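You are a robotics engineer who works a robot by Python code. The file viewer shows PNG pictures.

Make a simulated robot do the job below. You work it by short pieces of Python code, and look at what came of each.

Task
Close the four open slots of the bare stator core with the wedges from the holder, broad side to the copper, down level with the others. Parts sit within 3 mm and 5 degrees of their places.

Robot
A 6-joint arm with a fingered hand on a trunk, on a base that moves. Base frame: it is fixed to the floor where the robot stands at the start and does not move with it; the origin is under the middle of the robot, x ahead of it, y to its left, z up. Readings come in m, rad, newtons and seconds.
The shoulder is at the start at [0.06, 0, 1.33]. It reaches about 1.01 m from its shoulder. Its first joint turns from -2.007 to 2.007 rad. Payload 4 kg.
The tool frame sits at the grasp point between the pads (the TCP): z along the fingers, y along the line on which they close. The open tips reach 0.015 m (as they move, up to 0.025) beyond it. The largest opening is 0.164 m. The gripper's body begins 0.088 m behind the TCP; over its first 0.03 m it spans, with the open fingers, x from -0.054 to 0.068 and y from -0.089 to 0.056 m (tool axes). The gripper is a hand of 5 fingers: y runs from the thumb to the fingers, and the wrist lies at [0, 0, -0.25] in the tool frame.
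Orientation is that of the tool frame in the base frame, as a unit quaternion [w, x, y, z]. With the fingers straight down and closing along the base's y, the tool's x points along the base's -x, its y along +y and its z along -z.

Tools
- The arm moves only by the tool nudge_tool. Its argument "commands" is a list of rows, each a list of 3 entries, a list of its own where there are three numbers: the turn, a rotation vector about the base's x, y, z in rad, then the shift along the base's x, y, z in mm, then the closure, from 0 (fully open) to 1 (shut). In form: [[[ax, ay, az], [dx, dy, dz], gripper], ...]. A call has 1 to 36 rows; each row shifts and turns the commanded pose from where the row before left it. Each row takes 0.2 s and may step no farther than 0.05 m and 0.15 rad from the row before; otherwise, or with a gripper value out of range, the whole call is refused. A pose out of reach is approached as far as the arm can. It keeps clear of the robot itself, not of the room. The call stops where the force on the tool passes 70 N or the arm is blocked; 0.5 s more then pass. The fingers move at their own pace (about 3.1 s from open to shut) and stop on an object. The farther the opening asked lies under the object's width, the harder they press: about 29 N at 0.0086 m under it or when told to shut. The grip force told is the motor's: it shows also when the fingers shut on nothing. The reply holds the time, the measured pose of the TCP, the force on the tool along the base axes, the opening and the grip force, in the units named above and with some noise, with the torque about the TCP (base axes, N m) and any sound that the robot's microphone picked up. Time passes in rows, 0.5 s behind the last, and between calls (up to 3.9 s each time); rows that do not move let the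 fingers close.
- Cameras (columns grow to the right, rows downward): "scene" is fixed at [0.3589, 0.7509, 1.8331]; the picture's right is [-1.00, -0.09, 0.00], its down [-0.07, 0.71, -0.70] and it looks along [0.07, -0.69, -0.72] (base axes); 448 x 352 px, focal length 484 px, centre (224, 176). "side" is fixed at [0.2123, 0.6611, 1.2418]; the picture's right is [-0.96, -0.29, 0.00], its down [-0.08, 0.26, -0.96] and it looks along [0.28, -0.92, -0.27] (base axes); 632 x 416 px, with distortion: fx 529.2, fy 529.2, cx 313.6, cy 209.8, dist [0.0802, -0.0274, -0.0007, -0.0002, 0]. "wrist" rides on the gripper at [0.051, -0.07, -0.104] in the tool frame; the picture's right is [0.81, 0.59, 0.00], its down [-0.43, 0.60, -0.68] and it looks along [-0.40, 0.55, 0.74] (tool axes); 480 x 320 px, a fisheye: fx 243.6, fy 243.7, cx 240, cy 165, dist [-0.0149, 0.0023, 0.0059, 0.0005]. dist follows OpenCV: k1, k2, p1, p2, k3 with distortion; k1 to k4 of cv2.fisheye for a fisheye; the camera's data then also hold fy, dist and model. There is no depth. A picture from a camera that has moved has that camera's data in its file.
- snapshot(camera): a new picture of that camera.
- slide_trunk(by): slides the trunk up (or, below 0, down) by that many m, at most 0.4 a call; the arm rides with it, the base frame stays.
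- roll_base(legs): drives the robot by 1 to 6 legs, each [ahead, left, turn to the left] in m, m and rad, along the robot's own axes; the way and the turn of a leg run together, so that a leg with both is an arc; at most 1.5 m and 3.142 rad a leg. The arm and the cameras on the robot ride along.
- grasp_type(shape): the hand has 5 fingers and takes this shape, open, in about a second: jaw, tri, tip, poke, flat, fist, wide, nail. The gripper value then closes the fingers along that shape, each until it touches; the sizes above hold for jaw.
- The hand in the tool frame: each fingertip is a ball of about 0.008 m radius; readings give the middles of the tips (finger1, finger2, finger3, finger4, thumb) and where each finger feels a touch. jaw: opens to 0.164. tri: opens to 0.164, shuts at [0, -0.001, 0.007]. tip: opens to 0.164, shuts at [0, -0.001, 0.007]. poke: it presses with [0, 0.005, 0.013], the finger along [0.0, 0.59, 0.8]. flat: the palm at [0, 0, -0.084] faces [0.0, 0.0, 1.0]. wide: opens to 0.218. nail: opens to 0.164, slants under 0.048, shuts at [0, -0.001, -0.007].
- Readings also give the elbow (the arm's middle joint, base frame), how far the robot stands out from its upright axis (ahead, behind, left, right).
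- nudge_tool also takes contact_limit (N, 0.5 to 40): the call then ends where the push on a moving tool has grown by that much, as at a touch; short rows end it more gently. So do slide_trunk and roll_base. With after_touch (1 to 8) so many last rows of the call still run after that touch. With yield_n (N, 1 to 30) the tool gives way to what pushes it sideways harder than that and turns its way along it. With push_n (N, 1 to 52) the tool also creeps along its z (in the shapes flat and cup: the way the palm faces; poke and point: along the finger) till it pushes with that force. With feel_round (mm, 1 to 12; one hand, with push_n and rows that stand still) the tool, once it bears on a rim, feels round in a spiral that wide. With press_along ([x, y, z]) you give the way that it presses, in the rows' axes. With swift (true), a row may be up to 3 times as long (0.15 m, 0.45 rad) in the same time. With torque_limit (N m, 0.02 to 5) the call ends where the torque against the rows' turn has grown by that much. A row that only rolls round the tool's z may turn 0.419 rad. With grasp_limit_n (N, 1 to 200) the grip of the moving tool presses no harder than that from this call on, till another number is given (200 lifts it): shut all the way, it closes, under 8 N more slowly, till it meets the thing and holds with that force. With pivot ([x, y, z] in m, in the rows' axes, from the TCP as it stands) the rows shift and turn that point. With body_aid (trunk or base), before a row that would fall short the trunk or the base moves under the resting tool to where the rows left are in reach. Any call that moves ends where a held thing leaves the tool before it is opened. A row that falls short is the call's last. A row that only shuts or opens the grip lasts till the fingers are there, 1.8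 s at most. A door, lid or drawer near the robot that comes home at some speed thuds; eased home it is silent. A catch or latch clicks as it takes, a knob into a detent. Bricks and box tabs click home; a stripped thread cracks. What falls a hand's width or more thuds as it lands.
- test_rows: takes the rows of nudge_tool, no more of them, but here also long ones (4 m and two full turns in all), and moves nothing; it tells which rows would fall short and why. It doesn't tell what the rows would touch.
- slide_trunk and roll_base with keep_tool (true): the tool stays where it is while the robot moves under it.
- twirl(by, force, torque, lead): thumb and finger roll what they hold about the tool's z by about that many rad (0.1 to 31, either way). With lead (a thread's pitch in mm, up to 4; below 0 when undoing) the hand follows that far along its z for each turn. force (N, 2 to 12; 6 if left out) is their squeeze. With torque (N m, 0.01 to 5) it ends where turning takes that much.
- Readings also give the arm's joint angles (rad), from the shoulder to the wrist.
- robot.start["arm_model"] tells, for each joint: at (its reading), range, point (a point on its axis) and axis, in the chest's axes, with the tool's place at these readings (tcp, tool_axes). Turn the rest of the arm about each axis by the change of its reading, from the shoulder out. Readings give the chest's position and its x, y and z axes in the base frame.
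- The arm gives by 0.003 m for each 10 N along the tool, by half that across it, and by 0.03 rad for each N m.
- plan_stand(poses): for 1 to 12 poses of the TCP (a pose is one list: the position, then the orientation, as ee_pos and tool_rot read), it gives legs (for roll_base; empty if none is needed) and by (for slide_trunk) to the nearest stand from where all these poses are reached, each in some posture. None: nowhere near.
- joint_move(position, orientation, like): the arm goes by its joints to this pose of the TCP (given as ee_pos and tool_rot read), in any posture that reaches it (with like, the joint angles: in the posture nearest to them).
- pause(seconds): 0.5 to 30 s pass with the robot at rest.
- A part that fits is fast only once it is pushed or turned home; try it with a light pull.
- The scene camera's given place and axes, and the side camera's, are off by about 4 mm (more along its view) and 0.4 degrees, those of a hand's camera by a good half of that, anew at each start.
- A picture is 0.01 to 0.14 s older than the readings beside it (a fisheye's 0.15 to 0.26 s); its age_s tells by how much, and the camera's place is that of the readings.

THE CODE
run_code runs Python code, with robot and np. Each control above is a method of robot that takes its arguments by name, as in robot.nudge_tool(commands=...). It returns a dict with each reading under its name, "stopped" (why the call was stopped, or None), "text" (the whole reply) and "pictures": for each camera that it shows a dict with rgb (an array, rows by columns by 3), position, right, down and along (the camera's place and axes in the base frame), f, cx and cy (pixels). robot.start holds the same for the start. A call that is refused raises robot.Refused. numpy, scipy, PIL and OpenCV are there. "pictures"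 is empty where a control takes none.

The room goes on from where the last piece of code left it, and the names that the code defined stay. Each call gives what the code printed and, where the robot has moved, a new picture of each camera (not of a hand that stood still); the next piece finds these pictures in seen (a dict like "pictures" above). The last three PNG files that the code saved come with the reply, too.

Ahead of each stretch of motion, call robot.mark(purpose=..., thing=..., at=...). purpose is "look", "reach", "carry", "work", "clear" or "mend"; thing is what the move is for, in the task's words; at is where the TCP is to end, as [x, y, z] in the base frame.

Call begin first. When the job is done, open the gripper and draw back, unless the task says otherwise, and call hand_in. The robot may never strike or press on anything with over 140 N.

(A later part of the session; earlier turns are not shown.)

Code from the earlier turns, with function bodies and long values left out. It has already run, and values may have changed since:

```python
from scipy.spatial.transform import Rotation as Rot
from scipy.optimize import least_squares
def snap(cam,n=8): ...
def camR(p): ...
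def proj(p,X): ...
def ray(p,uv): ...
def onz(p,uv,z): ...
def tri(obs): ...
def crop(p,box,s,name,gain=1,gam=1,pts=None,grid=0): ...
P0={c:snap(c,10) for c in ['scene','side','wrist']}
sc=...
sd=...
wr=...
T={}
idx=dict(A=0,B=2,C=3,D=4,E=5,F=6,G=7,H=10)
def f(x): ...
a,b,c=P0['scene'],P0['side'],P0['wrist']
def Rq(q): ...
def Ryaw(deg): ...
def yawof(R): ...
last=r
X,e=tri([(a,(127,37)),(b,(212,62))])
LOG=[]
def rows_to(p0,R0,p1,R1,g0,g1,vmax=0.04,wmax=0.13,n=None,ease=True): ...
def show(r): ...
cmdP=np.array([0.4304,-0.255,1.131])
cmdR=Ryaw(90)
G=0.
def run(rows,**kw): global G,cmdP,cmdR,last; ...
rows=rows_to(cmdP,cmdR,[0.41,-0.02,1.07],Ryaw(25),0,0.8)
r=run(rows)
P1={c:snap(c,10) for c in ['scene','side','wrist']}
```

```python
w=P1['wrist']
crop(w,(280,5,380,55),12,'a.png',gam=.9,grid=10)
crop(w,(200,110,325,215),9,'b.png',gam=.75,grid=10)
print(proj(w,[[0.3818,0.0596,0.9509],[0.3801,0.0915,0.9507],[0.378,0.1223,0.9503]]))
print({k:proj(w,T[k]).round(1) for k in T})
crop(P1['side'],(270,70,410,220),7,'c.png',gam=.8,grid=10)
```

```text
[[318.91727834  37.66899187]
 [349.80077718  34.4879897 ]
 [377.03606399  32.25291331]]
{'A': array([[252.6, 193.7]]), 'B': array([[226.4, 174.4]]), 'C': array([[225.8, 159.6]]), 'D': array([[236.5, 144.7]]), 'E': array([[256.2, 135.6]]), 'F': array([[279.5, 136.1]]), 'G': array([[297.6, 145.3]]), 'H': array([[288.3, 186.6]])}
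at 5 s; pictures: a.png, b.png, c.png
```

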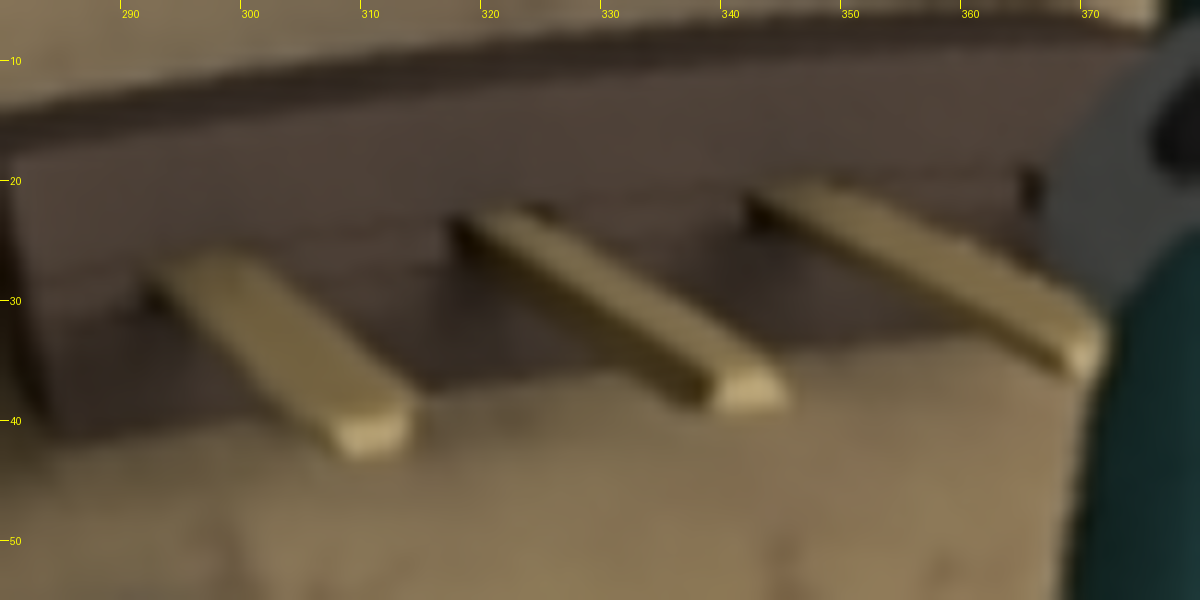

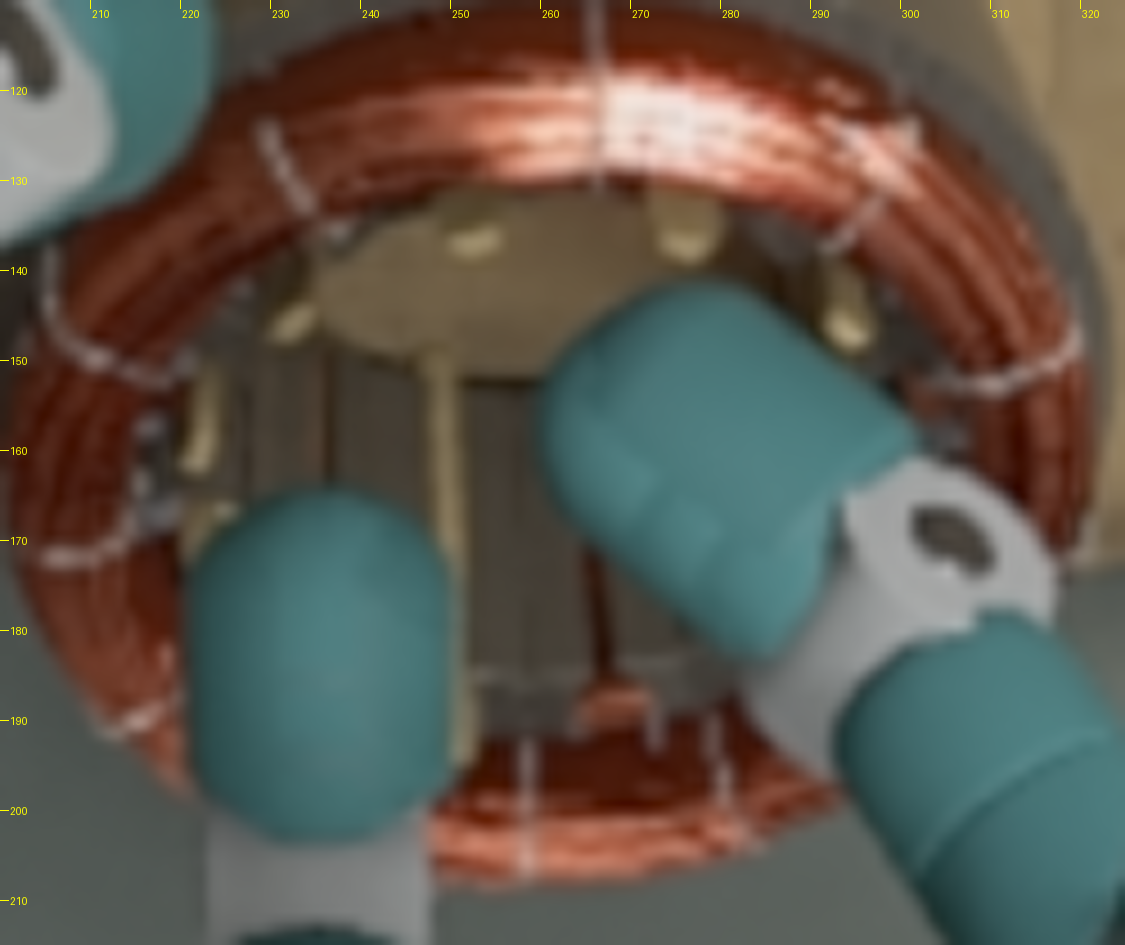

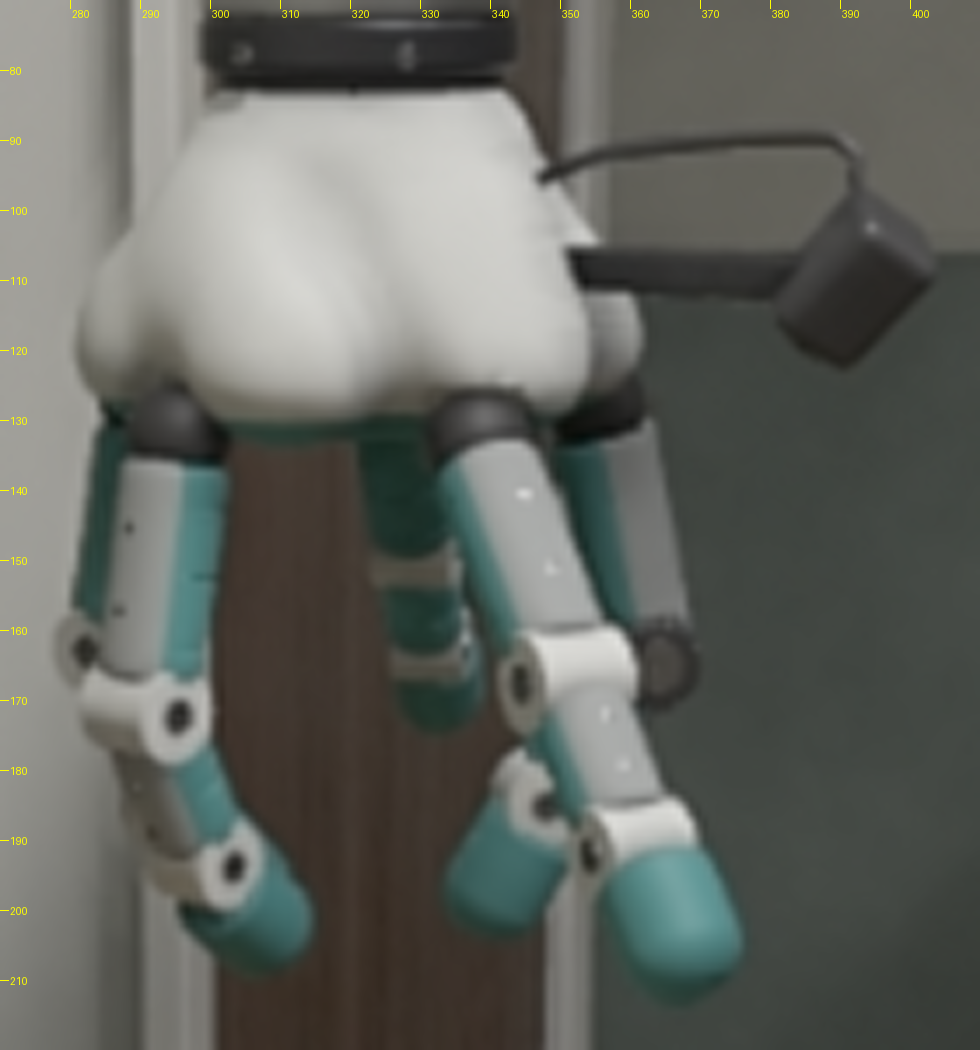

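```python
print({k:last[k] for k in ['ee_pos','tool_rot','fingertips','force']})
print({k:v for k,v in P1['wrist'].items() if k!='rgb'})
def adj(p,d):
    q=dict(p);R=camR(p)
    q['position']=np.array(p['position'])+R.T@d[:3]
    R2=Rot.from_rotvec(d[3:6]).as_matrix()@R
    q['right'],q['down'],q['along']=R2;return q
OBS=[]  # (camname,pic,name,uv,sigma)
for k in sc:
    OBS+= [('scene',P0['scene'],k,sc[k],.5),('side',P0['side'],k,sd[k],.5),('wrist',P0['wrist'],k,wr[k],.6)]
for n,u,v in [('w4',(241.3,228.5),(324.2,297.5)),('w3',(241.2,239.7),(318.3,308.5)),('w2',(241,251.2),(312.9,320.3)),('w1',(241,263.3),(306,333.5)),
 ('c1',(232.8,287.3),(289.3,395.5)),('c2',(246.6,288),(317,399.5)),('c3',(246.8,240.7),(337.6,341.3)),('tab',(258.3,194),(377.5,307.5)),('bolt',(216.4,249.2),(283.3,353))]:
    OBS+=[('scene',P0['scene'],n,u,.5),('side',P0['side'],n,v,.5)]
OBS+=[('wrist',P0['wrist'],'bolt',(316.5,162.7),.7),('wrist',P0['wrist'],'tab',(314.3,64.3),1.)]
for n,u in dict(w4=(310.7,40.8),w3=(342.3,37.3),w2=(370.5,34.5),C=(221.8,160.5),D=(232.3,146),E=(252.8,136.8),F=(276.3,137.2),G=(294.3,146.8),bolt=(293.8,65),tab=(138.3,32),c3=(280.7,18)).items():
    OBS.append(('wrist',P1['wrist'],n,u,.5 if n not in('tab','c3','bolt','w2') else .9))
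def pts_of(x,names):
    st=x[18:23];ho=x[23:28];Pn={}
    for k,i in idx.items():
        an=st[3]-i*np.pi/6;Pn[k]=np.array([st[0]+st[2]*np.cos(an),st[1]+st[2]*np.sin(an),st[4]])
    for j,k in enumerate(['w4','w3','w2','w1']):
        Pn[k]=np.array([ho[0]-np.sin(ho[3])*ho[2]*(j-1.5),ho[1]+np.cos(ho[3])*ho[2]*(j-1.5),ho[4]])
    for j,k in enumerate(names): Pn[k]=x[28+3*j:31+3*j]
    return Pn
def BA(verbose=True):
    names=sorted({o[2] for o in OBS}-set(idx)-{'w1','w2','w3','w4'}-set(FIX))
    wp=[];
    for o in OBS:
        if o[0]=='wrist' and not any(o[1] is q for q in wp): wp.append(o[1])
    x0=np.r_[np.zeros(18),.53,-.012,.05,-.46,.958,.379,.107,.0315,.06,.95,np.concatenate([tri([(o[1],o[3]) for o in OBS if o[2]==k])[0] for k in names]),np.zeros(6*len(wp))]
    n0=28+3*len(names)
    def cams(x):
        C={}
        for o in OBS:
            if id(o[1]) in C: continue
            if o[0]=='wrist':
                j=[q is o[1] for q in wp].index(True);C[id(o[1])]=adj(o[1],x[12:18]+x[n0+6*j:n0+6*j+6])
            else: C[id(o[1])]=adj(o[1],x[0:6] if o[0]=='scene' else x[6:12])
        return C
    def f(x):
        Pn=pts_of(x,names);Pn.update(FIX);C=cams(x)
        r=[(proj(C[id(o[1])],Pn[o[2]])[0]-o[3])/o[4] for o in OBS]
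        pr=np.r_[.004,.004,.006,[.007]*3]
        return np.r_[np.concatenate(r),x[0:6]/pr,x[6:12]/pr,x[12:18]/(pr*.6),x[n0:]/np.tile([.0004]*3+[.0015]*3,len(wp))]
    s=least_squares(f,x0,loss='soft_l1',f_scale=2,x_scale=0.001);x=s.x
    Pn=pts_of(x,names);sdv=np.sqrt(np.diag(np.linalg.inv(s.jac.T@s.jac)))
    if verbose:
        print('cost',s.cost,len(OBS));print('scene',x[:6].round(4),'\nside',x[6:12].round(4),'\nwrist',x[12:18].round(4),sdv[12:18].round(4))
        print('stator',x[18:23].round(4),np.degrees(x[21]),sdv[18:23].round(4));print('holder',x[23:28].round(4),np.degrees(x[26]),sdv[23:28].round(4))
        print({k:Pn[k].round(4) for k in ['w1','w2','w3','w4']+names}); print(x[n0:].reshape(-1,6).round(4))
        rr=f(x)[:2*len(OBS)].reshape(-1,2)
        print([(o[0],o[2],(e*o[4]).round(1)) for o,e in zip(OBS,rr) if np.abs(e).max()>1.8])
    return x,Pn,cams(x)
FIX={}
xb,Pn,CC=BA()
```

```text
{'ee_pos': [0.4084, -0.0194, 1.0706], 'tool_rot': [0.002, 0.536, 0.844, -0.002], 'fingertips': [[0.1107, -0.0355, -0.0084], [0.0137, 0.0207, 0.0061], [-0.0144, 0.0195, 0.0058], [-0.1111, -0.0359, -0.0087], [0.0007, -0.0248, 0.0062]], 'force': [0.1, 0.6, 0.0]}
{'position': array([ 0.3232, -0.0032,  1.1754]), 'right': array([ 0.1873,  0.9823, -0.0032]), 'down': array([ 0.7226, -0.1357,  0.6778]), 'along': array([ 0.6654, -0.1293, -0.7352]), 'f': 243.6, 'cx': 240.0, 'cy': 165.0, 'fy': 243.7, 'dist': array([-0.0149,  0.0023,  0.0059,  0.0005]), 'model': 'fisheye', 'age_s': 0.194, 't': None, 'sd': np.float64(3.1535182179514365)}
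cost 12.63864422022547 55
scene [ 0.001  -0.0007  0.0039 -0.0028 -0.0017  0.0017] 
side [-0.0007 -0.0006  0.0003 -0.0004  0.0022 -0.0023] 
wrist [ 0.0028 -0.0014 -0.0032  0.0005 -0.0017 -0.0007] [0.0016 0.0021 0.0024 0.0034 0.0034 0.0033]
stator [ 0.5279 -0.0123  0.0499 -0.4581  0.9604] -26.246642119161315 [0.0011 0.0013 0.0003 0.0055 0.0031]
holder [0.3793 0.1035 0.0319 0.0624 0.951 ] 3.5776503700918396 [0.0014 0.0015 0.0003 0.0074 0.0029]
{'w1': array([0.3764, 0.1513, 0.951 ]), 'w2': array([0.3784, 0.1194, 0.951 ]), 'w3': array([0.3803, 0.0875, 0.951 ]), 'w4': array([0.3823, 0.0556, 0.951 ]), 'bolt': array([0.4412, 0.0511, 0.8585]), 'c1': array([0.3911, 0.1689, 0.8812]), 'c2': array([0.3593, 0.1671, 0.8812]), 'c3': array([0.3681, 0.0386, 0.882 ]), 'tab': array([ 0.3471, -0.1491,  0.8468])}
[[-0.     -0.     -0.0001  0.      0.     -0.0004]
 [ 0.0001  0.      0.      0.     -0.0002  0.0003]]
[]
at 5 s; pictures: none, as the robot has not moved
```

```python
robot.mark(purpose="reach",thing="wedge in the holder",at=[0.3815,0.0875,0.946])
rows=rows_to(cmdP,cmdR,[0.383,0.087,0.985],Ryaw(3.6),0,0.87)
print(len(rows),robot.test_rows(commands=rows)['text'])
r=run(rows)
P2={c:snap(c,10) for c in ['scene','side','wrist']}
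w=adj(P2['wrist'],xb[12:18])
crop(P2['wrist'],(120,20,400,230),5,'c.png',gam=.75,grid=10,pts=proj(w,[Pn[k] for k in Pn]))
```

```text
6 every row is in reach
fingertips at the last pose, as now bent (base frame): [[0.339, 0.196, 0.994], [0.401, 0.103, 0.979], [0.402, 0.075, 0.979], [0.353, -0.026, 0.994], [0.357, 0.086, 0.978]]
t: 6.4
ee_pos: [0.382, 0.088, 0.9839]
tool_rot: [-0.001, 0.683, 0.73, -0.003]
force: [1.2, 0.9, 0.9]
torque: [0.0, -0.02, 0.01]
grip_width: 0.0221
grasp_force: 0.1
fingertips: [[0.1122, -0.0359, -0.0102], [0.0104, 0.0149, 0.0063], [-0.0112, 0.0152, 0.006], [-0.1124, -0.0367, -0.0099], [0.0005, -0.0192, 0.0069]]
joint angles: [-0.264, 0.503, 0.0, 2.412, -0.003, 0.23, 0.201]
joints allow a turn about the tool's z of: [2.793, -3.142]
cmd [0.383 0.087 0.985] yaw cmd/meas 3.6 3.81
at 6 s; pictures: scene, wrist, side, c.png
```

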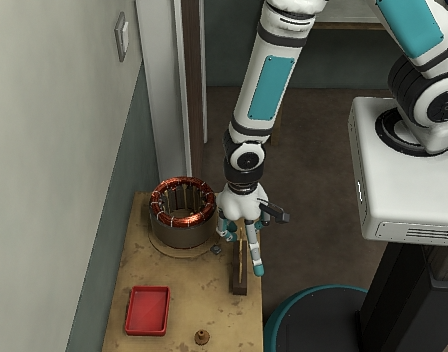

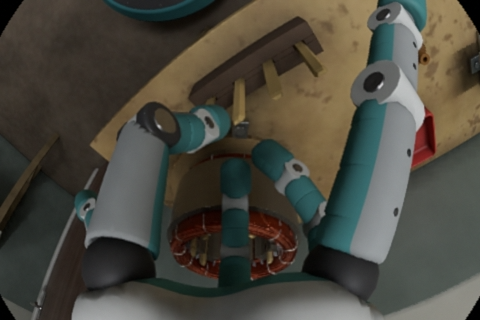

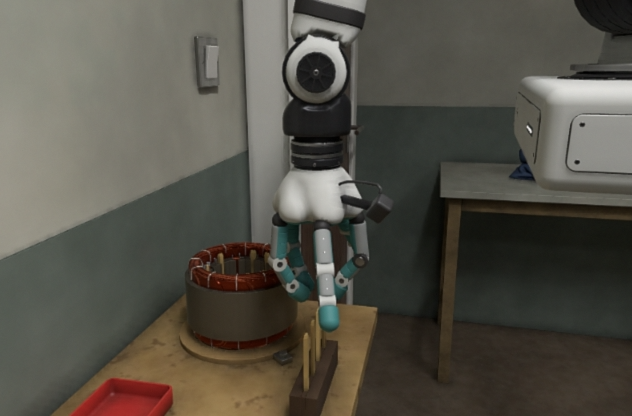

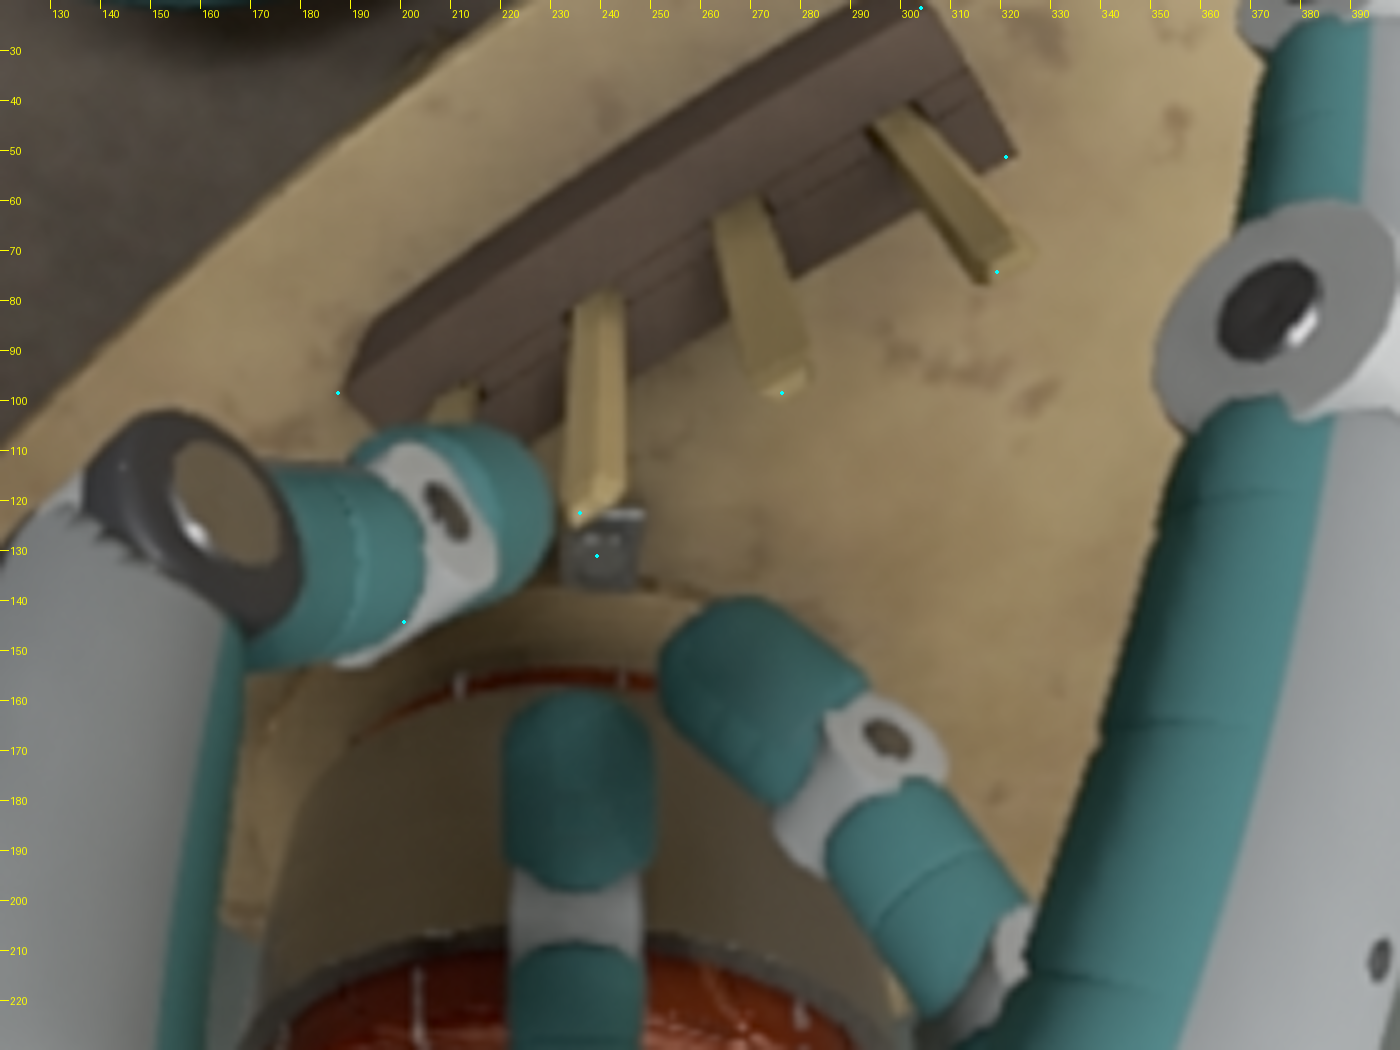

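```python
crop(P2['wrist'],(220,30,340,140),10,'a.png',gam=1.3,gain=1.4,grid=10)
crop(P2['wrist'],(160,200,310,290),8,'b.png',gam=.7,grid=10)
crop(P2['side'],(262,230,382,370),8,'c.png',gam=.8,grid=10)
```

```text
at 6 s; pictures: a.png, b.png, c.png
```

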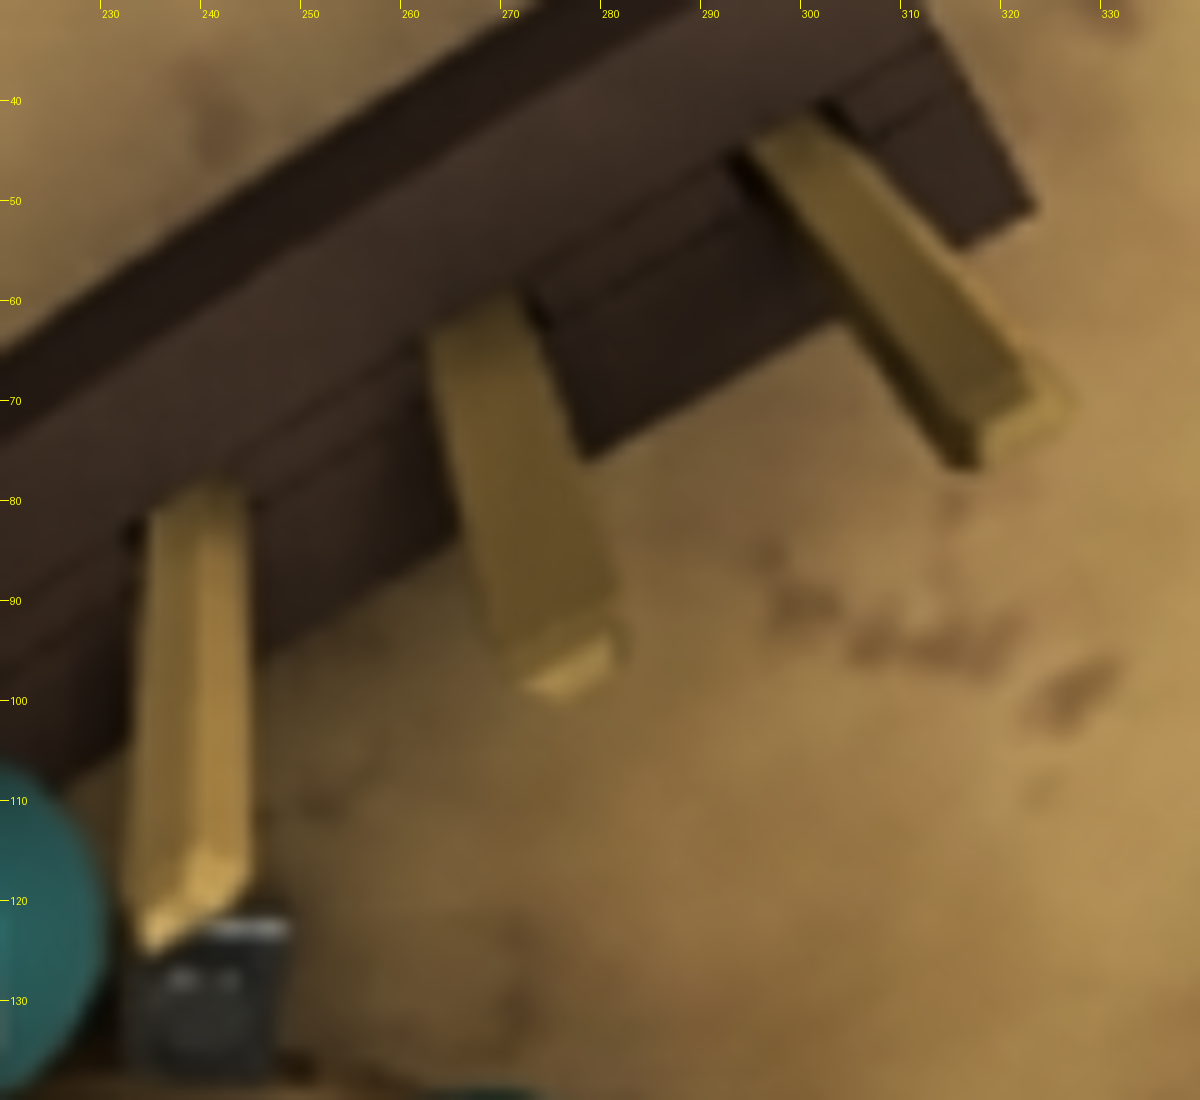

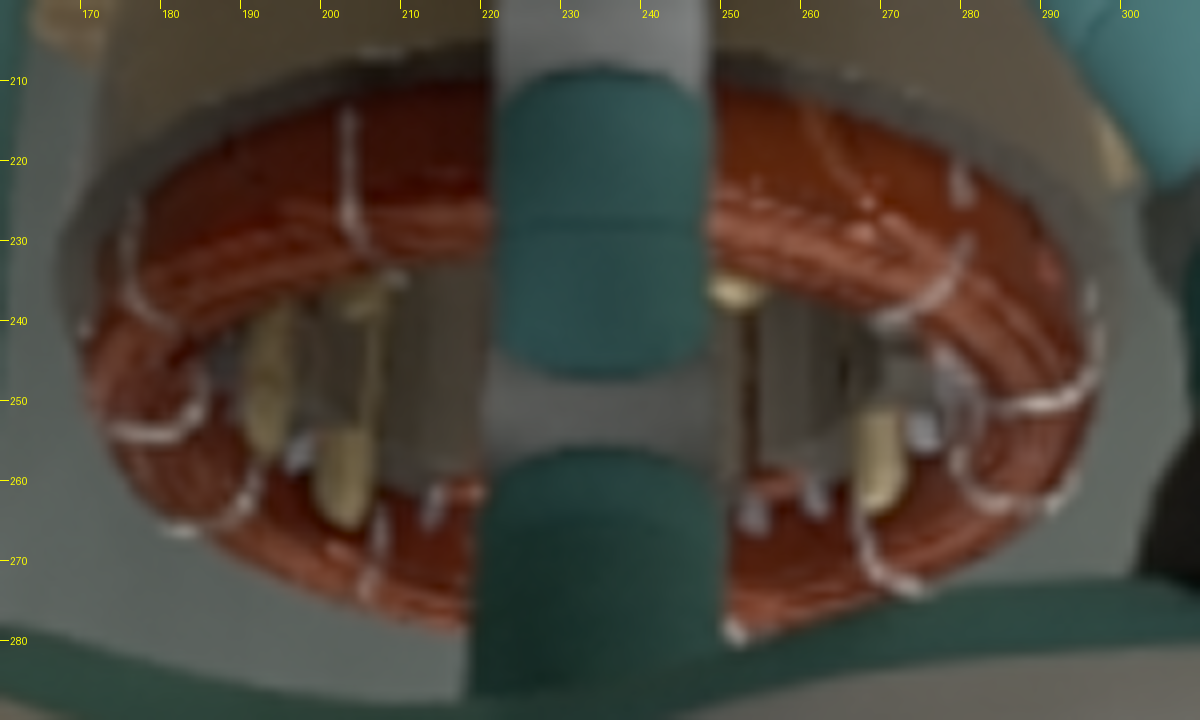

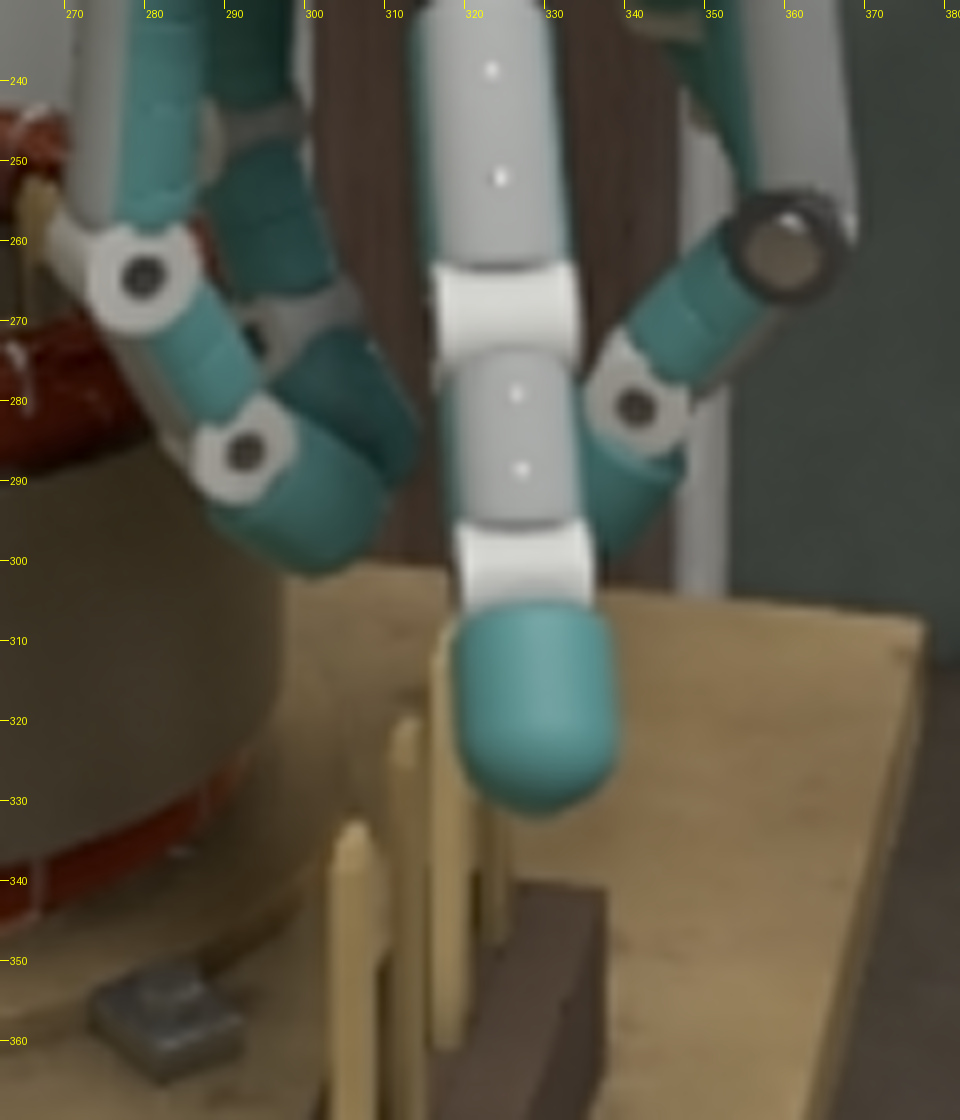

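```python
for n,u in dict(w3=(237.8,121.7),w2=(276.8,97),w1=(321.8,73),bolt=(240.5,130.5),c1=(323.7,51),c3=(189.5,98),H=(269.3,262.8),B=(203,264.9),C=(193.5,255.7),G=(251.5,236.3)).items():
    OBS.append(('wrist',P2['wrist'],n,u,.6 if n not in('tab','c3','bolt') else .9))
xb,Pn,CC=BA()
def toolpose(p):
    # tool pose from a wrist picture's camera data
    Rc=camR(p); Rt=Rc.T@RCT; return np.array(p['position'])-Rt@PCT, Rt
# camera in tool frame from readings
Ms=[];ps=[]
for p,rr in [(P0['wrist'],robot.start),(P1['wrist'],LOG[0]),(P2['wrist'],LOG[1])]:
    Rt=Rq(rr['tool_rot']).as_matrix();Ms.append(camR(p)@Rt);ps.append(Rt.T@(p['position']-np.array(rr['ee_pos'])))
print(np.round(Ms,4),np.round(ps,4))
U,_,V=np.linalg.svd(np.mean(Ms,0));RCT=U@V;PCT=np.mean(ps,0)
def sphere_pts(p,c,r,n=24):
    d=c-p['position'];L=np.linalg.norm(d);d/=L;u=np.cross(d,[0,0,1.]);u/=np.linalg.norm(u);v=np.cross(d,u)
    an=np.linspace(0,2*np.pi,n,endpoint=False);rr=r/np.sqrt(1-(r/L)**2)
    return proj(p,c+rr*(np.outer(np.cos(an),u)+np.outer(np.sin(an),v)))
tp,tR=toolpose(P2['wrist']);tips=tp+np.array(last['fingertips'])@tR.T
w=CC[id(P2['wrist'])];s_=adj(P2['side'],xb[6:12])
crop(P2['wrist'],(180,90,310,210),8,'a.png',gam=.8,grid=10,pts=np.concatenate([sphere_pts(w,t,.008) for t in tips]+[proj(w,Pn['w3'])]))
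crop(P2['side'],(262,250,382,350),8,'c.png',gam=.8,grid=10,pts=np.concatenate([sphere_pts(s_,t,.008) for t in tips]))
print(tR.T@(Pn['w3']-tp))
```

```text
cost 18.63714513005293 65
scene [ 0.0011 -0.0003  0.0017 -0.0026 -0.0015  0.0008] 
side [-0.0013  0.0001 -0.0008 -0.      0.0018 -0.0034] 
wrist [ 0.0027 -0.0012 -0.003  -0.0008 -0.0011 -0.0003] [0.0014 0.0019 0.0022 0.0029 0.0031 0.003 ]
stator [ 0.5284 -0.0123  0.0499 -0.4582  0.9593] -26.25107799794636 [0.0009 0.0011 0.0003 0.005  0.0029]
holder [0.3795 0.1041 0.0322 0.0633 0.95  ] 3.627044658764622 [0.0011 0.0012 0.0002 0.0059 0.0027]
{'w1': array([0.3765, 0.1523, 0.95  ]), 'w2': array([0.3785, 0.1202, 0.95  ]), 'w3': array([0.3805, 0.088 , 0.95  ]), 'w4': array([0.3826, 0.0559, 0.95  ]), 'bolt': array([0.4416, 0.0516, 0.8571]), 'c1': array([0.3913, 0.1706, 0.8811]), 'c2': array([0.3596, 0.1681, 0.8803]), 'c3': array([0.3684, 0.0391, 0.8807]), 'tab': array([ 0.3472, -0.1494,  0.8453])}
[[-0.     -0.0001 -0.     -0.0002  0.0002 -0.0004]
 [ 0.0002 -0.      0.     -0.0002 -0.0008 -0.0001]
 [-0.0001  0.0001 -0.      0.0003  0.0005  0.0004]]
[('wrist', 'w2', array([1.2, 0.4]))]
[[[ 8.096e-01  5.870e-01  2.000e-04]
  [-4.315e-01  5.953e-01 -6.778e-01]
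  [-3.980e-01  5.487e-01  7.352e-01]]

 [[ 8.094e-01  5.872e-01 -2.000e-03]
  [-4.338e-01  5.955e-01 -6.762e-01]
  [-3.959e-01  5.482e-01  7.367e-01]]

 [[ 8.089e-01  5.879e-01  1.000e-04]
  [-4.324e-01  5.951e-01 -6.774e-01]
  [-3.983e-01  5.479e-01  7.356e-01]]] [[ 0.0506 -0.0713 -0.1045]
 [ 0.0503 -0.0704 -0.105 ]
 [ 0.0501 -0.0714 -0.1049]]
[ 0.0005838  -0.00082803  0.03408973]
at 6 s; pictures: a.png, c.png
```

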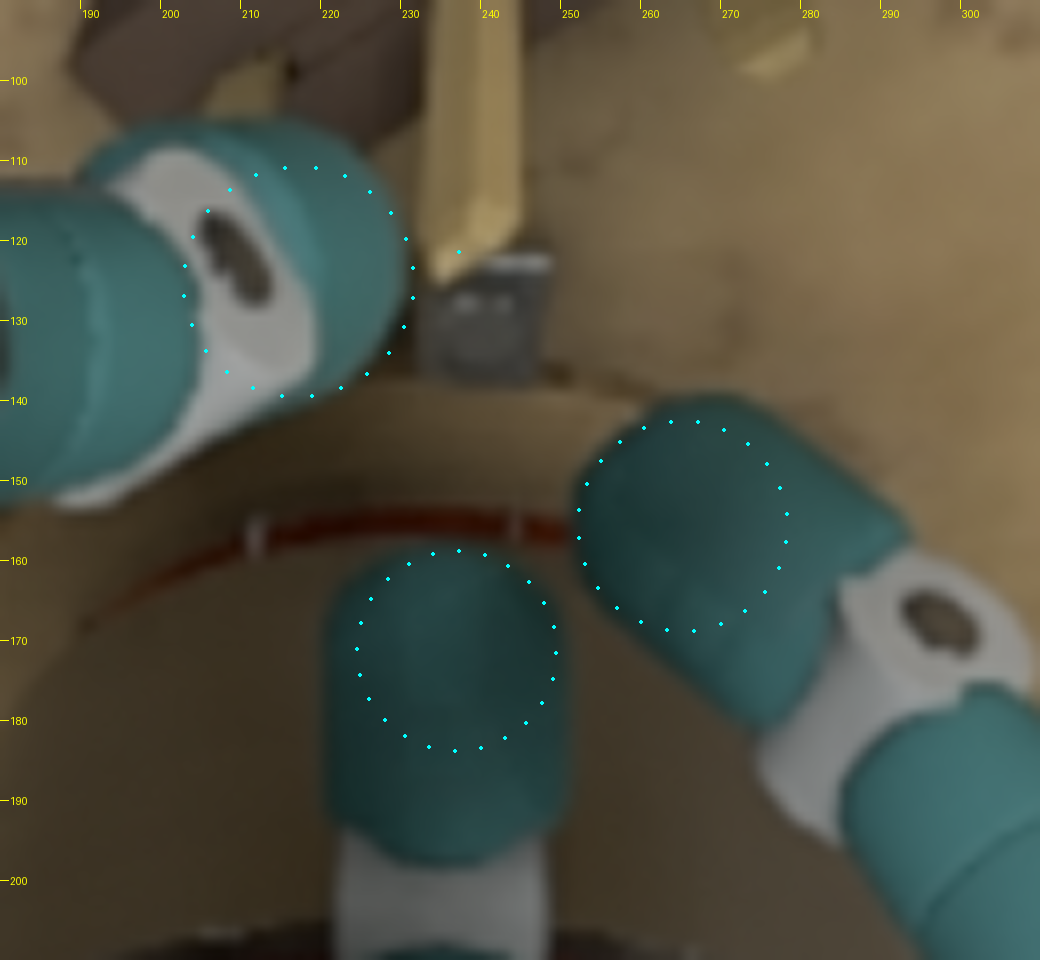

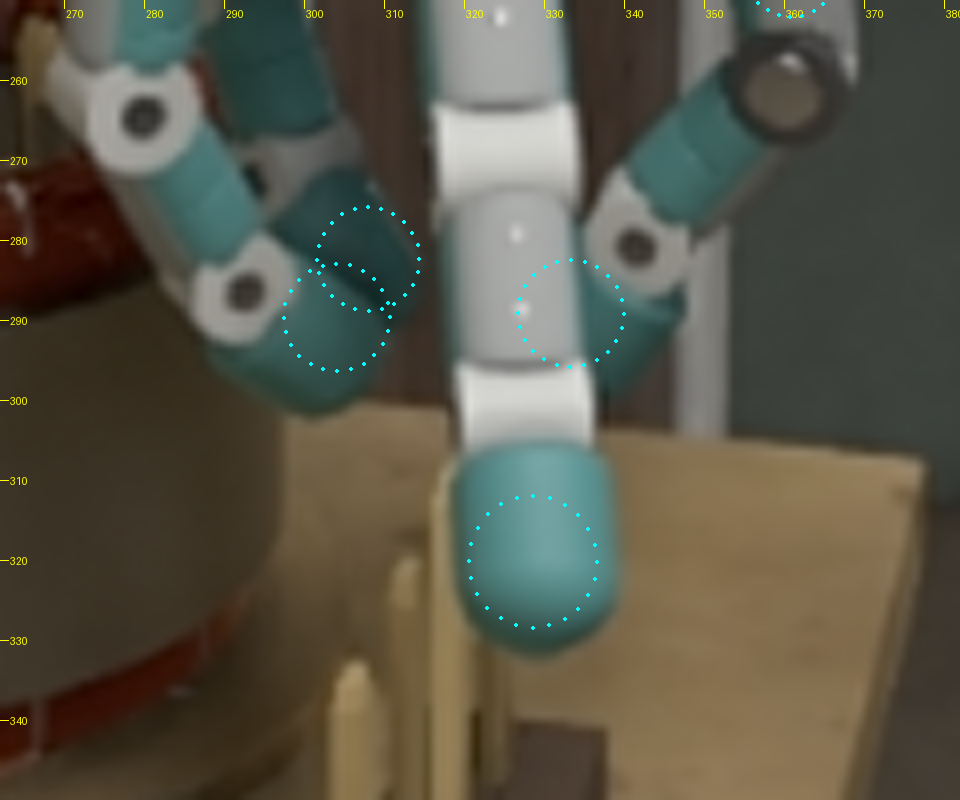

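```python
robot.mark(purpose="reach",thing="wedge in the holder",at=[0.382,0.0882,0.9455])
rows=rows_to(cmdP,cmdR,cmdP+[0,0.0002,-0.0385],cmdR,0,0.87,n=4)
r=run(rows,contact_limit=6)
P3={c:snap(c,6) for c in ['side','wrist']}
crop(P3['wrist'],(180,60,320,210),7,'a.png',gam=.8,grid=10)
tp,tR=toolpose(P3['wrist']);print(tR.T@(Pn['w3']-tp))
```

```text
t: 8.3
ee_pos: [0.3814, 0.0879, 0.9459]
tool_rot: [-0.002, 0.682, 0.731, -0.003]
force: [-0.1, -0.2, 0.2]
torque: [-0.01, -0.04, 0.02]
grip_width: 0.0221
grasp_force: 0.1
fingertips: [[0.1122, -0.0359, -0.0102], [0.0104, 0.0149, 0.0063], [-0.0112, 0.0152, 0.006], [-0.1124, -0.0367, -0.0099], [0.0005, -0.0192, 0.0069]]
joint angles: [-0.264, 0.627, 0.0, 2.377, 0.005, 0.143, 0.19]
joints allow a turn about the tool's z of: [2.793, -3.142]
cmd [0.383  0.0872 0.9465] yaw cmd/meas 3.6 3.97
[ 0.00071417 -0.00179897 -0.00430132]
at 8 s; pictures: scene, wrist, side, a.png
```

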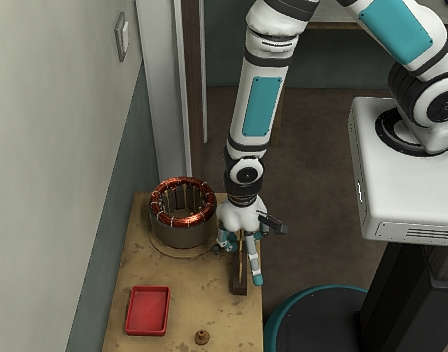

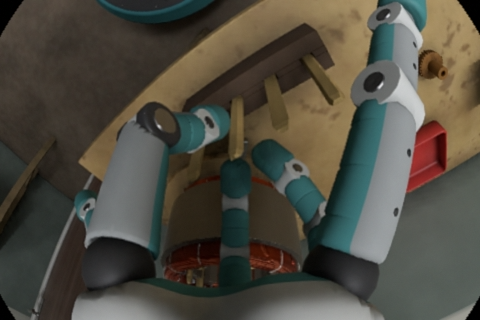

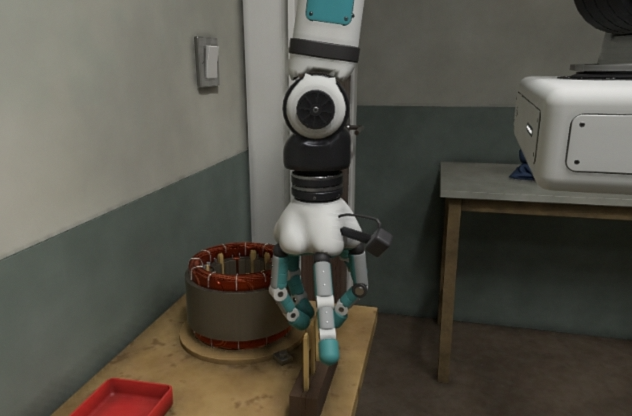

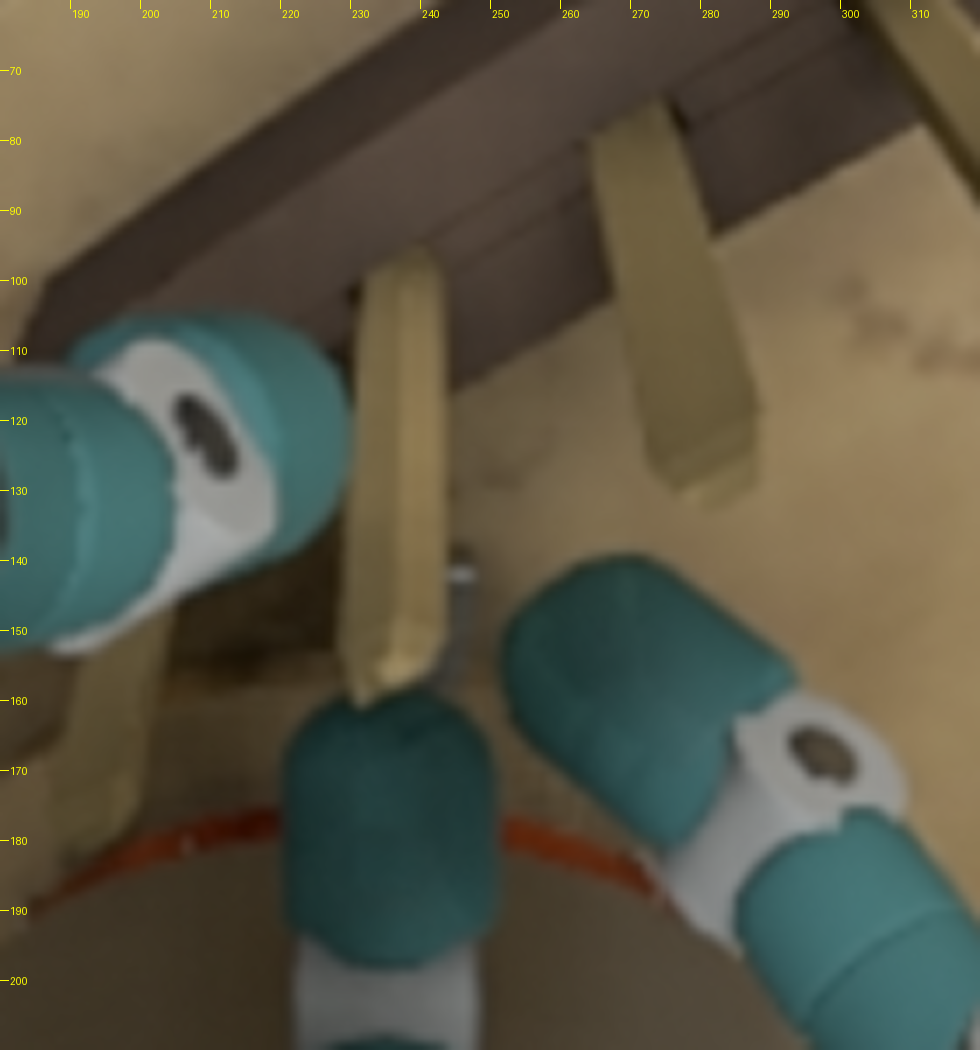

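```python
for n,u in dict(w3=(234.8,157.0),w2=(282,129.7),w4=(193.8,180.5)).items():
    OBS.append(('wrist',P3['wrist'],n,u,.6 if n=='w3' else 1.))
xb,Pn,CC=BA()
print(tR.T@(Pn['w3']-tp),tp,Rot.from_matrix(tR.T@Ryaw(3.6).as_matrix()).as_rotvec())
for i in range(3): print(robot.snapshot(camera='wrist')['pictures']['wrist']['position'])
print(last['pictures']['wrist']['position'])
```

```text
cost 23.23078361873053 68
scene [ 0.0013 -0.0002  0.0012 -0.0026 -0.0015  0.001 ] 
side [-0.0008  0.0003 -0.0013 -0.0002  0.0021 -0.0034] 
wrist [ 0.003  -0.0013 -0.0034 -0.0009 -0.0003  0.0004] [0.0014 0.002  0.0022 0.0028 0.0031 0.0029]
stator [ 0.5282 -0.0123  0.05   -0.458   0.9592] -26.238792065363413 [0.0009 0.0011 0.0003 0.005  0.0029]
holder [0.3793 0.1041 0.0321 0.0651 0.9497] 3.729879113716213 [0.0011 0.0012 0.0002 0.0057 0.0027]
{'w1': array([0.3761, 0.1521, 0.9497]), 'w2': array([0.3782, 0.1201, 0.9497]), 'w3': array([0.3803, 0.088 , 0.9497]), 'w4': array([0.3824, 0.056 , 0.9497]), 'bolt': array([0.4414, 0.0515, 0.8568]), 'c1': array([0.391 , 0.1707, 0.8808]), 'c2': array([0.3593, 0.168 , 0.88  ]), 'c3': array([0.3682, 0.039 , 0.8805]), 'tab': array([ 0.347 , -0.1496,  0.845 ])}
[[-0.     -0.0001 -0.     -0.0002  0.0001 -0.0004]
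 [ 0.0002 -0.0001  0.0001 -0.0002 -0.0006 -0.0001]
 [-0.0003  0.      0.0001  0.0002  0.0008  0.0006]
 [ 0.0002  0.0001 -0.0001  0.0001 -0.0003 -0.0001]]
[('wrist', 'w1', array([-1.1,  0.1])), ('wrist', 'w2', array([ 3. , -0.2]))]
[ 0.00074406 -0.00202033 -0.00405686] [0.38235587 0.08742091 0.9456591 ] [-0.00530824  0.00278429  0.0032691 ]
[0.3087 0.1333 1.0507]
[0.3087 0.1333 1.0507]
[0.3087 0.1333 1.0507]
Traceback (most recent call last):
  File "code13", line 7, in <module>
    print(last['pictures']['wrist']['position'])
          ~~~~~~~~~~~~~~~~^^^^^^^^^
KeyError: 'wrist'
at 8 s; pictures: none, as the robot has not moved
```

```python
r=run([[[0,0,0],[-0.3,0.5,0],0.93],[[0,0,0],[0,0,0],1.0],[[0,0,0],[0,0,0],1.0],[[0,0,0],[0,0,0],1.0]],grasp_limit_n=15)
P4={c:snap(c,6) for c in ['side','wrist']}
crop(P4['wrist'],(180,60,320,210),7,'a.png',gam=.8,grid=10)
crop(P4['side'],(272,280,362,400),8,'c.png',gam=.8,grid=10)
```

```text
t: 10.8
ee_pos: [0.3808, 0.088, 0.9477]
tool_rot: [-0.001, 0.683, 0.731, -0.003]
force: [0.4, 0.8, 0.8]
mean force: [0.03, 0.09, 0.3]
torque: [-0.02, -0.04, -0.01]
grip_width: 0.0027
grasp_force: 15.0
fingertips: [[0.1002, -0.0336, -0.0002], [0.0062, 0.0069, 0.0064], [-0.0057, 0.0073, 0.0059], [-0.0954, -0.0305, 0.0032], [-0.0001, -0.0066, 0.006]]
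touch: [-, [0.0047, 0.0032, 0.0059], [-0.0027, 0.003, 0.0053], -, [0.0006, -0.0027, 0.0058]]
joint angles: [-0.265, 0.625, 0.0, 2.379, 0.005, 0.143, 0.194]
joints allow a turn about the tool's z of: [2.793, -3.142]
cmd [0.3827 0.0877 0.9465] yaw cmd/meas 3.6 3.89
at 11 s; pictures: scene, wrist, side, a.png, c.png
```

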